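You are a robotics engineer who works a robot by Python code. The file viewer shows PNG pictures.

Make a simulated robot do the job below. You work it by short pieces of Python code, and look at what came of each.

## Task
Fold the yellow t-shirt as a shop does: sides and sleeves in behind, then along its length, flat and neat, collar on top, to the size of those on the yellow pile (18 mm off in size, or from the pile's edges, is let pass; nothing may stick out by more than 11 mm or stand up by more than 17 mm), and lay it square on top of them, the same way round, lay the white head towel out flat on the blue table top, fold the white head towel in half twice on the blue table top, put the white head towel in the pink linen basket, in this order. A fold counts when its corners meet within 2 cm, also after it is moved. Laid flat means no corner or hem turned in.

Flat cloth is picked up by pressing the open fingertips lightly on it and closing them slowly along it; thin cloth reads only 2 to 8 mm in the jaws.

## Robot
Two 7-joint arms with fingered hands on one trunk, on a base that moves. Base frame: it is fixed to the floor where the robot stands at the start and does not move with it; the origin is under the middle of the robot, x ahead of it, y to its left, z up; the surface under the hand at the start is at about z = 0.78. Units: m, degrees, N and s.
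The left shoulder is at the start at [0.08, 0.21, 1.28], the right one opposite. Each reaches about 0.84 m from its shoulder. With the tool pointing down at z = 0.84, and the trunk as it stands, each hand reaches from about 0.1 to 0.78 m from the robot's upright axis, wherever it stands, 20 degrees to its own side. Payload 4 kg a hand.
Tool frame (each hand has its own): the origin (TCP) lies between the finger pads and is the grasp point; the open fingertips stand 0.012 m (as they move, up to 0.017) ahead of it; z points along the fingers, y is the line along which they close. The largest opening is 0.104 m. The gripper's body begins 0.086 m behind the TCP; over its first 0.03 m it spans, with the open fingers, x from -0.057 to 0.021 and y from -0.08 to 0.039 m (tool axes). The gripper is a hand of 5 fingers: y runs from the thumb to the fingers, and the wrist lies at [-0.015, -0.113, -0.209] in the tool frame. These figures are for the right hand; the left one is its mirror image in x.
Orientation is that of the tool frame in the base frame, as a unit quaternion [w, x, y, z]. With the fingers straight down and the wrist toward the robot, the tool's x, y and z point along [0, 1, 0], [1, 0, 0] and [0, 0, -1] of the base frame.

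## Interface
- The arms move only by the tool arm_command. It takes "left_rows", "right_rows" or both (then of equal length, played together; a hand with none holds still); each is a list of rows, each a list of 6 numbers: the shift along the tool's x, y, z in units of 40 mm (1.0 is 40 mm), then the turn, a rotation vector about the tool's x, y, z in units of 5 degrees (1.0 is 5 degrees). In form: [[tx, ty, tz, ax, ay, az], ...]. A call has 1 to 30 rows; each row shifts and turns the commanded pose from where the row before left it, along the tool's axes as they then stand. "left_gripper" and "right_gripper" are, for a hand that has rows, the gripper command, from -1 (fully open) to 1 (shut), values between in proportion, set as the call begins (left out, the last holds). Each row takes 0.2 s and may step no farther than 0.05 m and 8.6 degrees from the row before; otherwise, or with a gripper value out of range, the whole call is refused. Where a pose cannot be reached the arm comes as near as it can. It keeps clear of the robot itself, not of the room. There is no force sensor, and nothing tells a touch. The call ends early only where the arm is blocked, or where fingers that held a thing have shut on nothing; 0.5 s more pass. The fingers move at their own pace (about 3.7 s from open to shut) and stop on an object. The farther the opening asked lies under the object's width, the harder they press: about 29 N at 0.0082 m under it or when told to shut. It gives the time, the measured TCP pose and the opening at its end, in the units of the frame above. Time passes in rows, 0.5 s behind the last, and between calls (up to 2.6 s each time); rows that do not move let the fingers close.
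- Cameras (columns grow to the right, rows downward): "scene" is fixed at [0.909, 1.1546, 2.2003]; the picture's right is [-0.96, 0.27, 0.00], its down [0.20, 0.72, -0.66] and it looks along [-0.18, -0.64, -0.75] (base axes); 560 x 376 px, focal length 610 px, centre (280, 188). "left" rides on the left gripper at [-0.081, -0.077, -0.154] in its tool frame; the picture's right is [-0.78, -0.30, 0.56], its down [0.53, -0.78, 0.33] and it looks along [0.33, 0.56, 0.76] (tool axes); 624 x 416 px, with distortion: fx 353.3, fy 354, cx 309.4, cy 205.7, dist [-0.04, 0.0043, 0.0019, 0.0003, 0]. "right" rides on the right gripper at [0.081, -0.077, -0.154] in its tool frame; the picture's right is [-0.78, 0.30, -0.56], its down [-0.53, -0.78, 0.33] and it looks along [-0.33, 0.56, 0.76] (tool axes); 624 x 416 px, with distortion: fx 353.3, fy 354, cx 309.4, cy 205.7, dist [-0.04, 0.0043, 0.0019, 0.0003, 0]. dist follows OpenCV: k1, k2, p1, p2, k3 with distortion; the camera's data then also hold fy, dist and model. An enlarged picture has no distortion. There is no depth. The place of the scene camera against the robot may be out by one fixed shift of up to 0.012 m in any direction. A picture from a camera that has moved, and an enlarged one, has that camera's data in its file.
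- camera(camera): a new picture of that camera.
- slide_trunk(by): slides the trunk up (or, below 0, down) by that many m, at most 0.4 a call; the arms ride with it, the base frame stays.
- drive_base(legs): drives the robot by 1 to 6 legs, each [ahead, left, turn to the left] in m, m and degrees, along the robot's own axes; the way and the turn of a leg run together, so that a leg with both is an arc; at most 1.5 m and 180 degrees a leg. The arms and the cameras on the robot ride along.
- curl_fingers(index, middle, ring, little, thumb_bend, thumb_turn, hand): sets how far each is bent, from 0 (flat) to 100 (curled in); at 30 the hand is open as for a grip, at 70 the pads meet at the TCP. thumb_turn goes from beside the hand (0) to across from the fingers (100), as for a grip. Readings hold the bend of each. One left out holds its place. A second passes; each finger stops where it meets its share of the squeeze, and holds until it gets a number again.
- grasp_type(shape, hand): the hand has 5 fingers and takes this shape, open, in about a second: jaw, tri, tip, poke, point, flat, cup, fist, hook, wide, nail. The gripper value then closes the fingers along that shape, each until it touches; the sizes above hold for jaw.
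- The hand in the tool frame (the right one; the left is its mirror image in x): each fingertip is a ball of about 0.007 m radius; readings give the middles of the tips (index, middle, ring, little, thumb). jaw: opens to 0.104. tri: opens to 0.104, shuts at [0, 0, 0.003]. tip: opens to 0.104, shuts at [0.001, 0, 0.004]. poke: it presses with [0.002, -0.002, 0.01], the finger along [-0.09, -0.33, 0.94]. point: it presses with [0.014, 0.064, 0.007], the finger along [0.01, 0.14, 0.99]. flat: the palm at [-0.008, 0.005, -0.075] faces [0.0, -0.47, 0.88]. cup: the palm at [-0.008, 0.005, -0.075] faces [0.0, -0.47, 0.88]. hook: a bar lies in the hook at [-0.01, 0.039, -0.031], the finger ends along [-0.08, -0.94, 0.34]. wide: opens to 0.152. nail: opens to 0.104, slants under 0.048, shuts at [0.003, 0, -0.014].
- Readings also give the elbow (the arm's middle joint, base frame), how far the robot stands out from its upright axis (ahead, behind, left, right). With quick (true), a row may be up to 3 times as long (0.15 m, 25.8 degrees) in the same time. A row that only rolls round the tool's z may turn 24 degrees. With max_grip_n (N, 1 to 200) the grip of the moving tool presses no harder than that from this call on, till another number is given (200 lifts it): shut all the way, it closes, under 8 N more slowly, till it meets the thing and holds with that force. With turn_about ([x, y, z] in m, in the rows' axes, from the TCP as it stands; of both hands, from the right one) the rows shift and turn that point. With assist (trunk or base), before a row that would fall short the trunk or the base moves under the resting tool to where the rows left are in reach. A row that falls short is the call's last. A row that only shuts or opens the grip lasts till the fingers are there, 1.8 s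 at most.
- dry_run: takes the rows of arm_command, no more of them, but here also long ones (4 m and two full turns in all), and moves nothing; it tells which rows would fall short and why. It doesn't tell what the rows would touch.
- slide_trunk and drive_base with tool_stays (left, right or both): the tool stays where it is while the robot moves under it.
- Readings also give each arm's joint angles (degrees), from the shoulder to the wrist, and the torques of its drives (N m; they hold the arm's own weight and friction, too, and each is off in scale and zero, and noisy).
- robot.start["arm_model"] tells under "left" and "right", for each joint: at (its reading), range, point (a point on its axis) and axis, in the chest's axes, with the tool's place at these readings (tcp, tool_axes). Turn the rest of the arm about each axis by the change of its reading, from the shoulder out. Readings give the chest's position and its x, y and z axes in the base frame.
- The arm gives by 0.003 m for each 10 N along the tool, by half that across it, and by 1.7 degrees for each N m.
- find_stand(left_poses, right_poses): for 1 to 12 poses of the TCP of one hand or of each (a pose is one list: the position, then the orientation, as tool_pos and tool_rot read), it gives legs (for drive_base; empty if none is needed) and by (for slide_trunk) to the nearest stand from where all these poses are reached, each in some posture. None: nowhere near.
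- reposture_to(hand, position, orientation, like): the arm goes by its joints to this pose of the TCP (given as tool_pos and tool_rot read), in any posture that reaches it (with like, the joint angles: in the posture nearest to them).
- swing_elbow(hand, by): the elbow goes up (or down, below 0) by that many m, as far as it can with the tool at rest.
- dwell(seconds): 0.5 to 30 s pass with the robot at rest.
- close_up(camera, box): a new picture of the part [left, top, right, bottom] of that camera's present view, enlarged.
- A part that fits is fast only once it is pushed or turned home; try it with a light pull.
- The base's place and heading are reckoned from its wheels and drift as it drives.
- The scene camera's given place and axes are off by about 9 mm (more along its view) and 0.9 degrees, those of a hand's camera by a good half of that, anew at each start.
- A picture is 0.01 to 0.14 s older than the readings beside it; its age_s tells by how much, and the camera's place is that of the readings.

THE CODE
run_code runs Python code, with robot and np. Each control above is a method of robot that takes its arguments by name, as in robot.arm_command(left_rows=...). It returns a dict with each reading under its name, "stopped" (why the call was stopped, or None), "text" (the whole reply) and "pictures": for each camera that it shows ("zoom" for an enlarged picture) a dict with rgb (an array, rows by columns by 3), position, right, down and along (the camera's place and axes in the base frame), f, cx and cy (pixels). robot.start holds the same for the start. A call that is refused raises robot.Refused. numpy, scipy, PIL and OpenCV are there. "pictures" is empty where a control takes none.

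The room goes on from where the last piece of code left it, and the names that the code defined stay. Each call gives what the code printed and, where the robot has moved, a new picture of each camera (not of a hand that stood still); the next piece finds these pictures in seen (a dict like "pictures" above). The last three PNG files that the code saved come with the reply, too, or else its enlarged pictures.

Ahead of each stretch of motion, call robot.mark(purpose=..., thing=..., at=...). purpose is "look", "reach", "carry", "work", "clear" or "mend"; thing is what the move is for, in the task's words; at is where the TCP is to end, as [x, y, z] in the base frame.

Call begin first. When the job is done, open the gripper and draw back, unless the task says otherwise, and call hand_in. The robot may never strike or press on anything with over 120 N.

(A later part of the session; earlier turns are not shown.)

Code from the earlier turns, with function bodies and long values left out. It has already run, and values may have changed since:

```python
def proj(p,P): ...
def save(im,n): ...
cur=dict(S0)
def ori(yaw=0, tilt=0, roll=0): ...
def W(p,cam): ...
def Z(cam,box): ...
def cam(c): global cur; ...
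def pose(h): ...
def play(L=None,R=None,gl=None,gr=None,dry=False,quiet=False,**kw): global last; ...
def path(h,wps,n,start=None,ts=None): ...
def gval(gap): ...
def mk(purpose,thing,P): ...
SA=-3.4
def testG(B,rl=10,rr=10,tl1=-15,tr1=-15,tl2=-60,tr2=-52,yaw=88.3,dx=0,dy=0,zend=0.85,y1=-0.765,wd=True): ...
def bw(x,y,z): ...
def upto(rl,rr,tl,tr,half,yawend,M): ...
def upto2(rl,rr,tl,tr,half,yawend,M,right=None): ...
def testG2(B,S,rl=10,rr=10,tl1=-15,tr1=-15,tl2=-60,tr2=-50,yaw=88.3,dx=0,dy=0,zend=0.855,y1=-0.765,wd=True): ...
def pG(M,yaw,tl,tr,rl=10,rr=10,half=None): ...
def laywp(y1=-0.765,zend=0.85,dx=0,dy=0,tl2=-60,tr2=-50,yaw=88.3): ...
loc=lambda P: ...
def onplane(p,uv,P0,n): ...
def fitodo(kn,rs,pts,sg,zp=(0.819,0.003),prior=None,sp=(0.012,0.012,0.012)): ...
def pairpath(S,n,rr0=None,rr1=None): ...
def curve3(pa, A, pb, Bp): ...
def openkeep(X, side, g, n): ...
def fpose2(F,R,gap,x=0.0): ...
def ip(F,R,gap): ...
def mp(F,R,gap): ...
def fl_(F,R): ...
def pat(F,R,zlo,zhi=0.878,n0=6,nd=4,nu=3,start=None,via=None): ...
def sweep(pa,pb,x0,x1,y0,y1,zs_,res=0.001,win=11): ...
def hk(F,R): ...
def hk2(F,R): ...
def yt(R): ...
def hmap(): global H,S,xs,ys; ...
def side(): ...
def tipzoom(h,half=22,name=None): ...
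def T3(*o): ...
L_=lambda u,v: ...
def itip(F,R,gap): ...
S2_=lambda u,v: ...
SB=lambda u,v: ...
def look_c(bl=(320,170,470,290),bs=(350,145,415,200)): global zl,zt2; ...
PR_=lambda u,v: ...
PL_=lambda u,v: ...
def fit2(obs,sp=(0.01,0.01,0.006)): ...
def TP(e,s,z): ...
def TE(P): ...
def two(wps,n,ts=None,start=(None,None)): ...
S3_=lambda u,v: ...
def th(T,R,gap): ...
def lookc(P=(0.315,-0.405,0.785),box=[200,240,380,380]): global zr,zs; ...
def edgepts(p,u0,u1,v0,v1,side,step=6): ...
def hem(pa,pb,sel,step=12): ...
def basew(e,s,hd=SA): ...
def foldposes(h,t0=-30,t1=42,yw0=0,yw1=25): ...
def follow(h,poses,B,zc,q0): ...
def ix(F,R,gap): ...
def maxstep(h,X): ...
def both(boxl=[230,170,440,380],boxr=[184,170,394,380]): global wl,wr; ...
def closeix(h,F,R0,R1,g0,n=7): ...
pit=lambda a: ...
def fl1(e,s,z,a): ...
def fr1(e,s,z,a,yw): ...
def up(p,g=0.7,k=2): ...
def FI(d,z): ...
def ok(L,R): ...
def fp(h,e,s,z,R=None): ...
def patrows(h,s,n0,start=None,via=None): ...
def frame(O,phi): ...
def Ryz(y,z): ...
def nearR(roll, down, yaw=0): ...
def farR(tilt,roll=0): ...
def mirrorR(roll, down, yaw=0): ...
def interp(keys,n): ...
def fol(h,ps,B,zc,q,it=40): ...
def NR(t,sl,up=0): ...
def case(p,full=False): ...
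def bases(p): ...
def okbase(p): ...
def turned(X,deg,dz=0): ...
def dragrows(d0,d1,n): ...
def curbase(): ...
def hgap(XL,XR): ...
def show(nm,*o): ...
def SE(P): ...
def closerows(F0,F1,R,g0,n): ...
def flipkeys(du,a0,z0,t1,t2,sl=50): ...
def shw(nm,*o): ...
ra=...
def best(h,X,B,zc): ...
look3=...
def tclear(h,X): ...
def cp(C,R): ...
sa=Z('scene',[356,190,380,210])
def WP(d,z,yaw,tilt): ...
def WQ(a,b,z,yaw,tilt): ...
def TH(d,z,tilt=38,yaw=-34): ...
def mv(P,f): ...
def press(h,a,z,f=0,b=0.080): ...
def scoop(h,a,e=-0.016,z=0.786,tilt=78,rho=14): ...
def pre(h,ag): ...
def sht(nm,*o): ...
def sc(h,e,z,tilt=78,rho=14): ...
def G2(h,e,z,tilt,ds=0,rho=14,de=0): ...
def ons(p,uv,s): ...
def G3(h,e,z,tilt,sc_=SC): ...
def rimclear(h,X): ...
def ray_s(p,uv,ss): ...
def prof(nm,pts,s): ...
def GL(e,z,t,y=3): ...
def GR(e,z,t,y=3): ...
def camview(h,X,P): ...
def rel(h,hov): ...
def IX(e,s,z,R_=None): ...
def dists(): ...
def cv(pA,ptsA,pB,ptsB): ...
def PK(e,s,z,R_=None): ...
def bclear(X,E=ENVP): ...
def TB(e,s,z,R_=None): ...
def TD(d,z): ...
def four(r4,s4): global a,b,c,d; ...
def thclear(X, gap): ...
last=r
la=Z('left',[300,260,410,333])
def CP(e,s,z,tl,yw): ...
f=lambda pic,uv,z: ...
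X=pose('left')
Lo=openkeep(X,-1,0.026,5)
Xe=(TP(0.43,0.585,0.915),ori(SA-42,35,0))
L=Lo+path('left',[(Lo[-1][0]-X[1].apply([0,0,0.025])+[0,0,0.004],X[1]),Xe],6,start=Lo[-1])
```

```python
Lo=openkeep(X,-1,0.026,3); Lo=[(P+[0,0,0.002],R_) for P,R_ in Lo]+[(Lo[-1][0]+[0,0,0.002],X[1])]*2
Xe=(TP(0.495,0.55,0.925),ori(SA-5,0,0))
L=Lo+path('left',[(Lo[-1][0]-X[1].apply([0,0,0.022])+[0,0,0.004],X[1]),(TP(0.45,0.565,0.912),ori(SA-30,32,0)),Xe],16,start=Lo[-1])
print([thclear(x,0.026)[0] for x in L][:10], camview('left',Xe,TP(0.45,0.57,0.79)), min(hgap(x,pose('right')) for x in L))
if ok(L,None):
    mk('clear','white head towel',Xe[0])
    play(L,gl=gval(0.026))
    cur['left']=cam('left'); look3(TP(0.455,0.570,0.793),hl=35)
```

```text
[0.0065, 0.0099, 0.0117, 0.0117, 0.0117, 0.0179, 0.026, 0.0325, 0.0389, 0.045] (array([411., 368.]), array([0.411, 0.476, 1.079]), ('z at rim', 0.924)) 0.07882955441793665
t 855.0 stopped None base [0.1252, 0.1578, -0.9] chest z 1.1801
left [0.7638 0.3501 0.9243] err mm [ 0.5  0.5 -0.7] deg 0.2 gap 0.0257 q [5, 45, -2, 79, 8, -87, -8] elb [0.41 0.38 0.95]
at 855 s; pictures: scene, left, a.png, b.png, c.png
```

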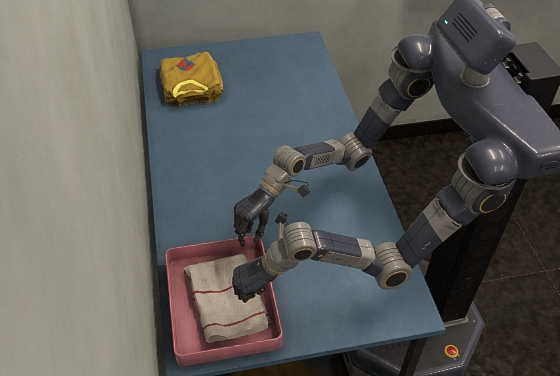

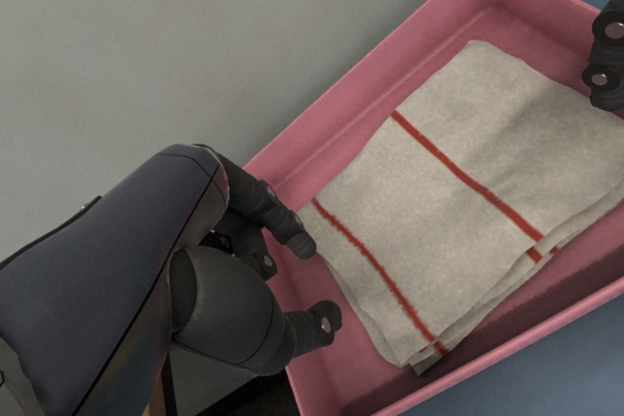

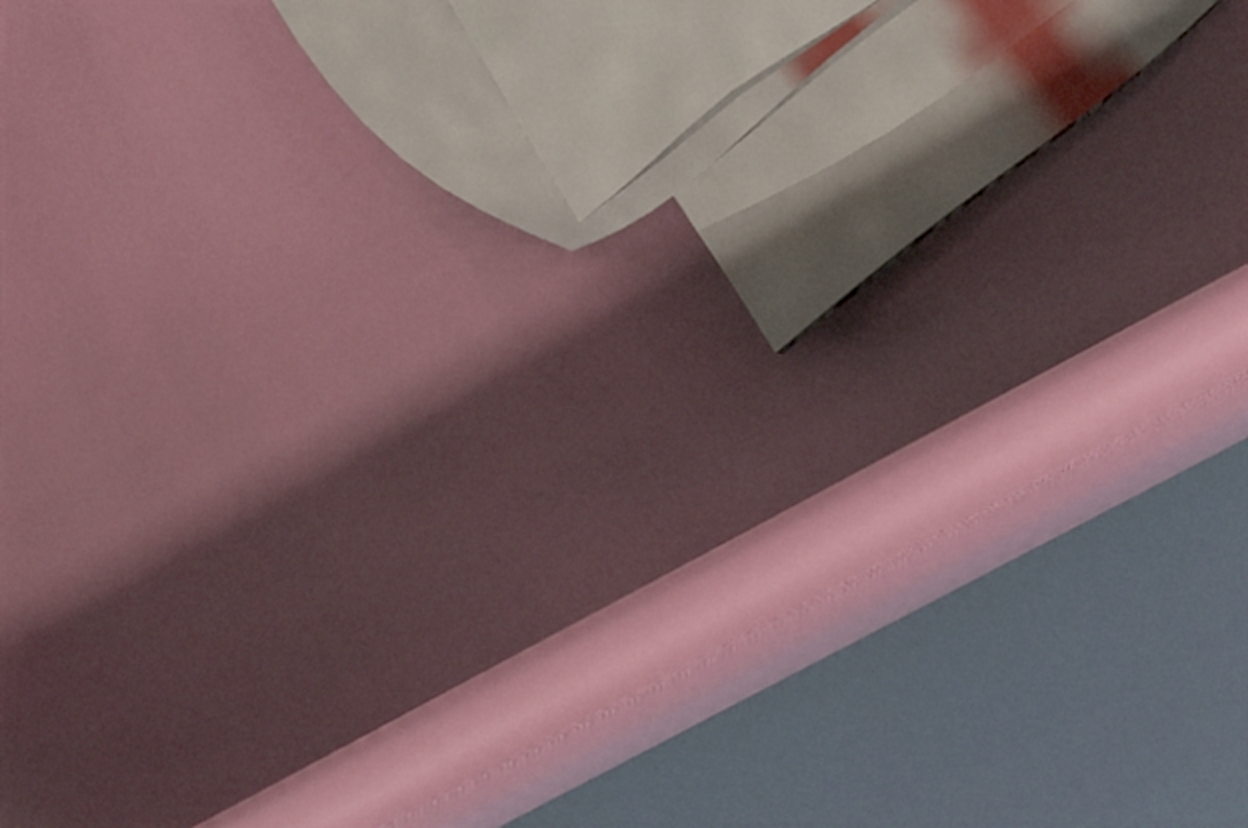

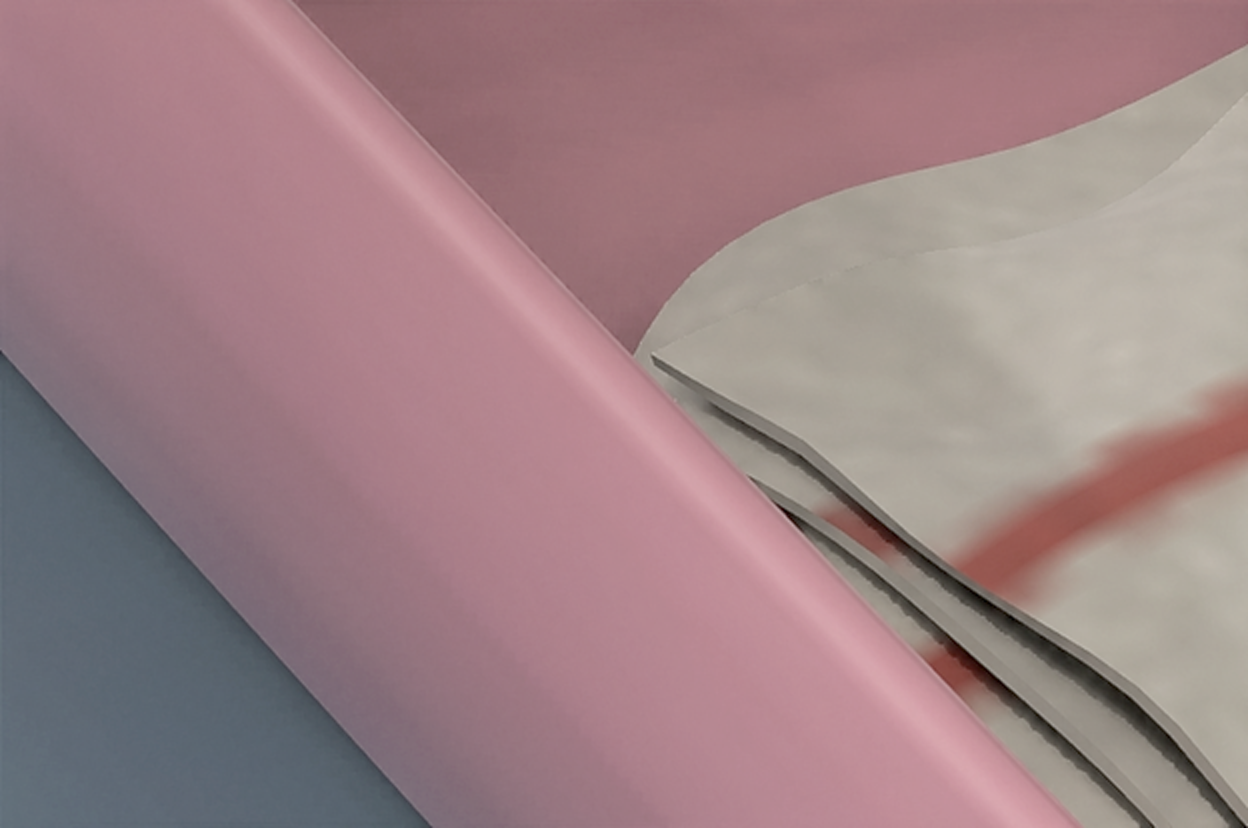

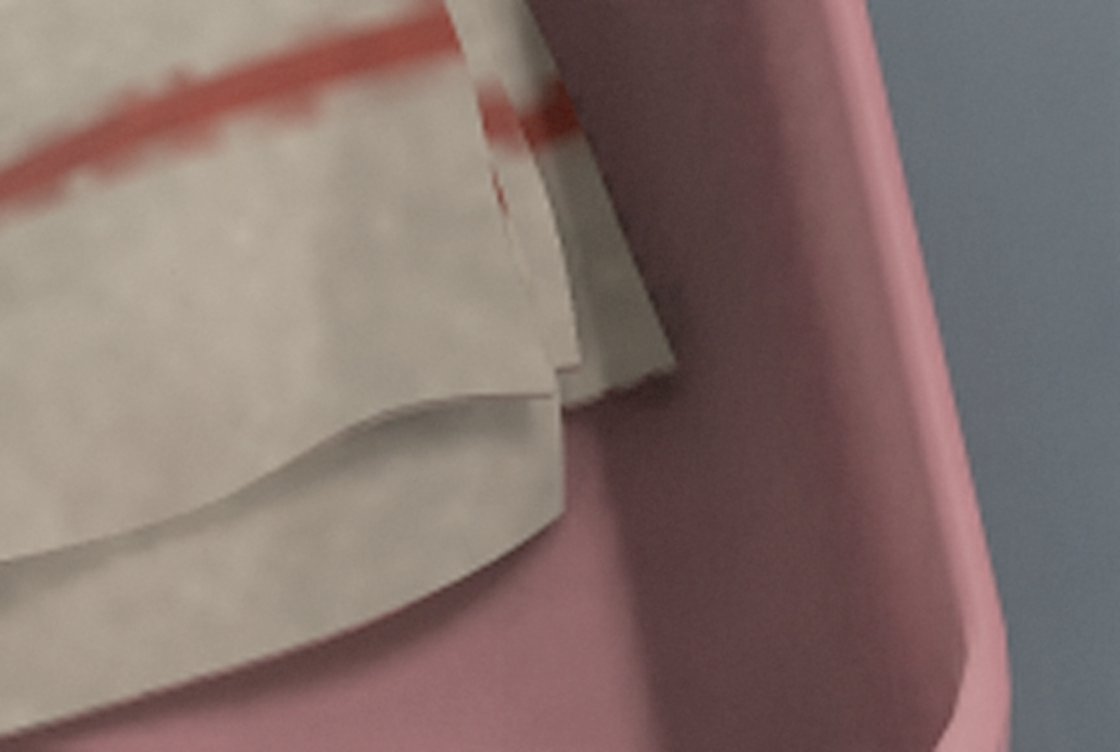

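```python
a=sht('RO',(ra,(653,353)),(sa,(553,394)),(la,(582,218))); sht('RO rs',(ra,(653,353)),(sa,(553,394))); sht('RO ls',(sa,(553,394)),(la,(582,218)))
b=sht('RI',(sa,(563,512)),(la,(574,250))); c=sht('LT',(sa,(581,364)),(la,(699,228))); d=sht('LB',(sa,(676,364)),(la,(778,351)))
dists()
a=sht('RO ls',(sa,(553,394)),(la,(582,218))); dists()
```

```text
RO [0.4572 0.5713 0.7968] [0.5 0.5 0.4]
RO rs [0.4572 0.5716 0.797 ] [0.4 0.4]
RO ls [0.457  0.5712 0.7961] [0.2 0.2]
RI [0.457  0.5764 0.7855] [0.2 0.2]
LT [0.4537 0.566  0.7909] [0.3 0.3]
LB [0.4455 0.566  0.7882] [0.2 0.2]
[[ 0.  12.4  8.7 15.4]
 [12.4  0.  12.2 15.7]
 [ 8.7 12.2  0.   8.6]
 [15.4 15.7  8.6  0. ]]
[[ 0.   5.1  6.4 12.8]
 [ 5.1  0.  11.  15.5]
 [ 6.4 11.   0.   8.1]
 [12.8 15.5  8.1  0. ]]
RO ls [0.457  0.5712 0.7961] [0.2 0.2]
[[ 0.  11.8  8.1 14.8]
 [11.8  0.  12.2 15.7]
 [ 8.1 12.2  0.   8.6]
 [14.8 15.7  8.6  0. ]]
[[ 0.   5.2  6.2 12.5]
 [ 5.2  0.  11.  15.5]
 [ 6.2 11.   0.   8.1]
 [12.5 15.5  8.1  0. ]]
at 855 s; pictures: none, as the robot has not moved
```

```python
XL=(TP(0.29,0.56,1.0),ori(SA-5,15,0)); XR=(TP(0.29,0.22,1.0),ori(SA+12,18,0))
L=path('left',[(TP(0.44,0.555,0.965),ori(SA-5,5,0)),XL],14); R=path('right',[(TP(0.425,0.335,0.95),ori(SA+21,20,0)),XR],14)
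print(min(hgap(x,y) for x,y in zip(L,R)), [min(m[0] for m in fol(h,X_,curbase(),1.18,last[h+'_joint angles'])[0]) for h,X_ in(('left',L),('right',R))])
if ok(L,R):
    mk('clear','white head towel',XL[0])
    play(L,R,gl=-1,gr=-1)
    save(up(Z('scene',[140,225,335,355]),0.65),'a.png'); save(up(Z('scene',[135,45,240,115]),0.65),'b.png')
```

```text
0.0760592193308055 [np.float64(12.494015868409093), np.float64(8.421465465028348)]
t 858.9 stopped None base [0.1252, 0.1578, -0.9] chest z 1.1801
left [0.5594 0.3716 1.    ] err mm [ 0.1 -0.2  0. ] deg 0.4 gap 0.0968 q [12, 20, 4, 136, 17, -106, -11] elb [0.3  0.38 0.89]
right [0.5394 0.0312 0.9996] err mm [ 0.3 -1.2 -0.4] deg 0.2 gap 0.0934 q [5, 16, -25, 140, -4, -100, 10] elb [ 0.27 -0.07  0.89]
at 860 s; pictures: scene, right, left, a.png, b.png
```

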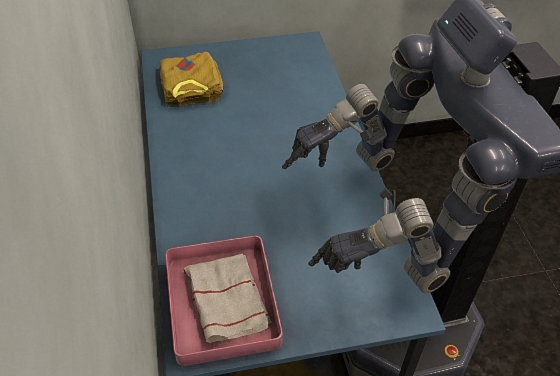

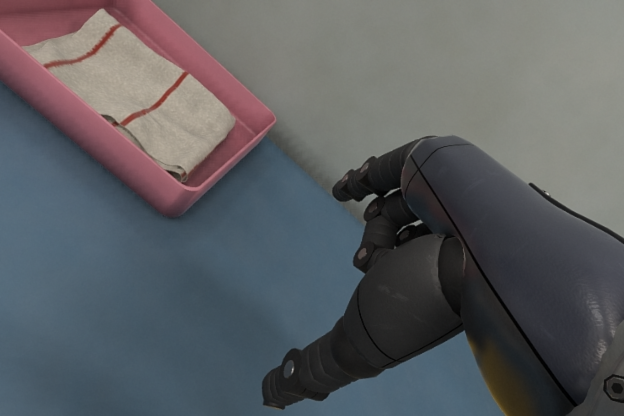

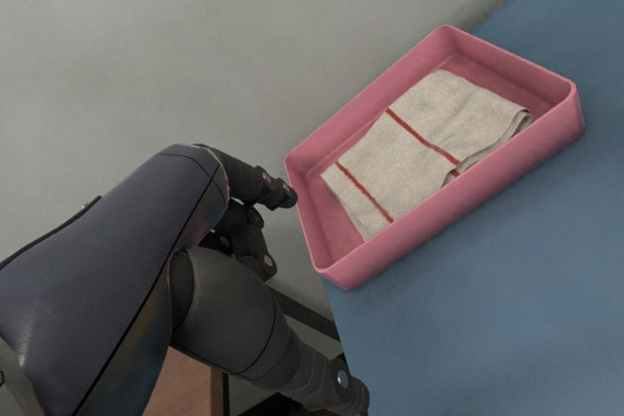

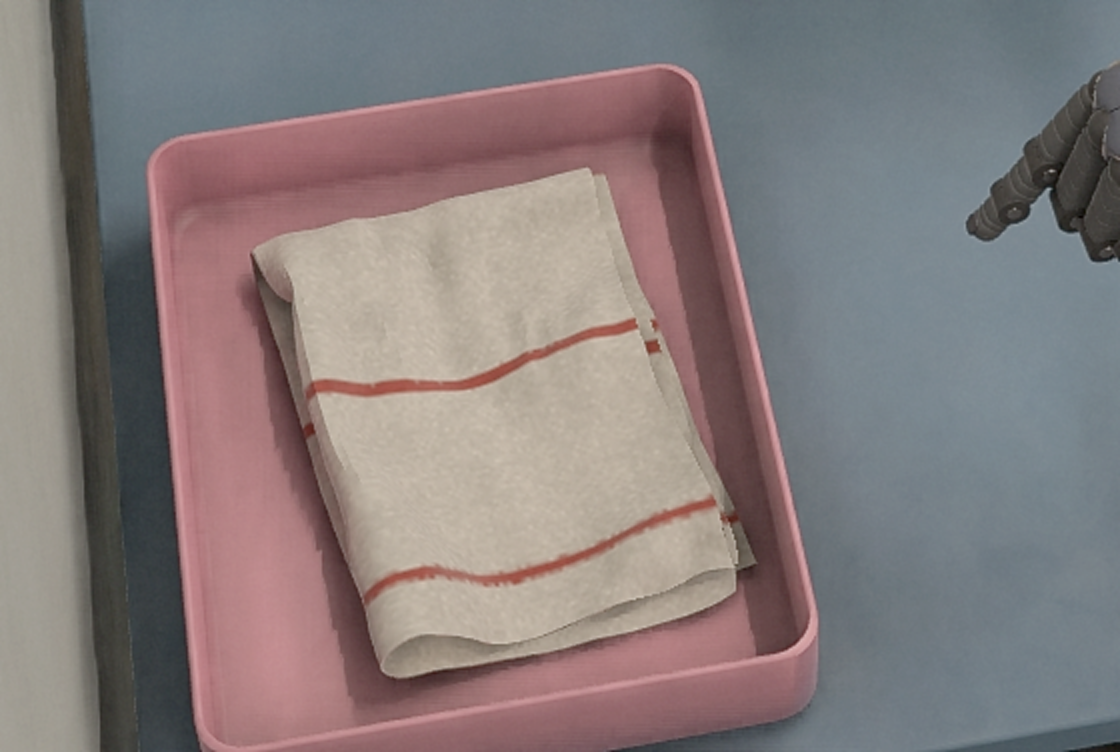

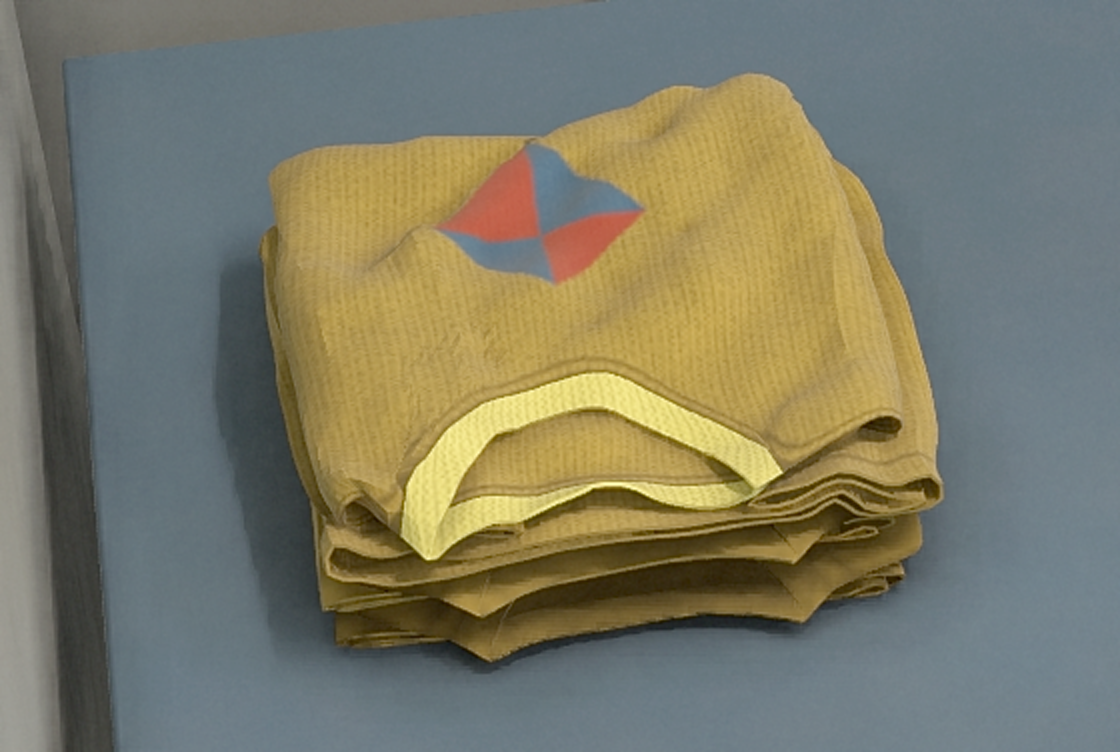

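```python
u=proj(W(cur['scene'],'scene'),TP(0.455,0.570,0.793)); sb=Z('scene',[u[0]-18,u[1]-12,u[0]+18,u[1]+12])
im=np.array(up(sb,0.65)).copy()
import cv2
for P in (a,b,c,d):
    q=proj(sb,P)*2; cv2.circle(im,(int(q[0]),int(q[1])),7,(0,255,0),1)
save(im,'a.png')
```

```text
at 862 s; pictures: a.png
```

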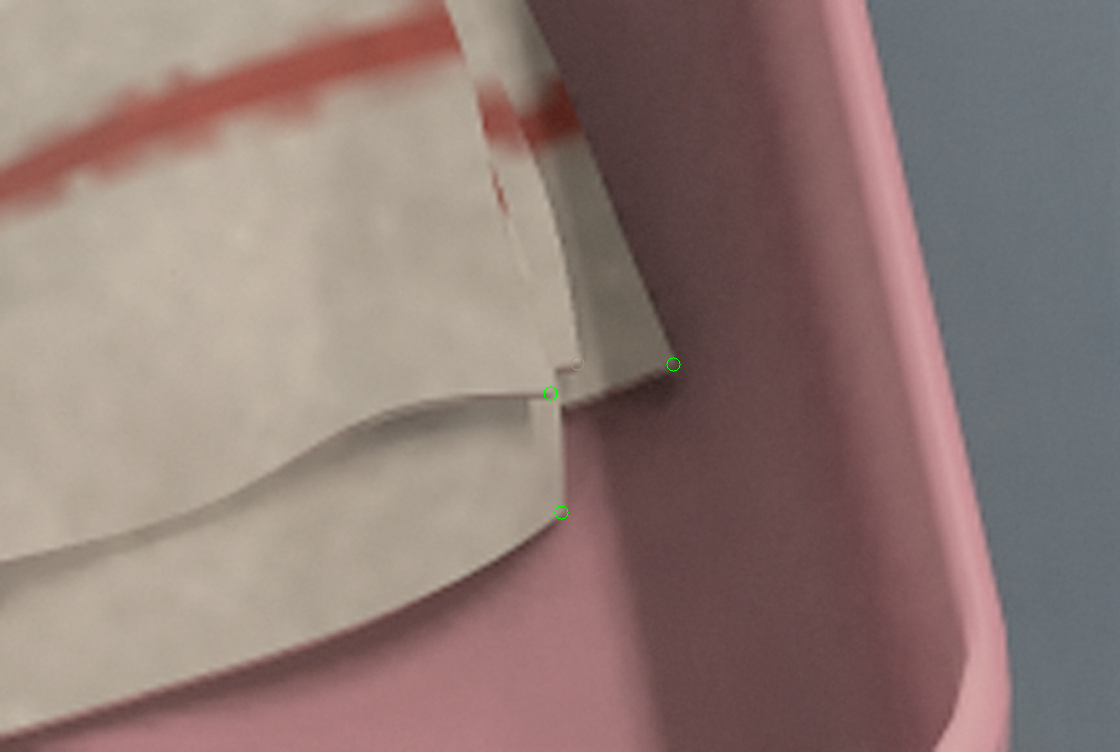

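Request:
hand_in()

```text
Handed in.
```

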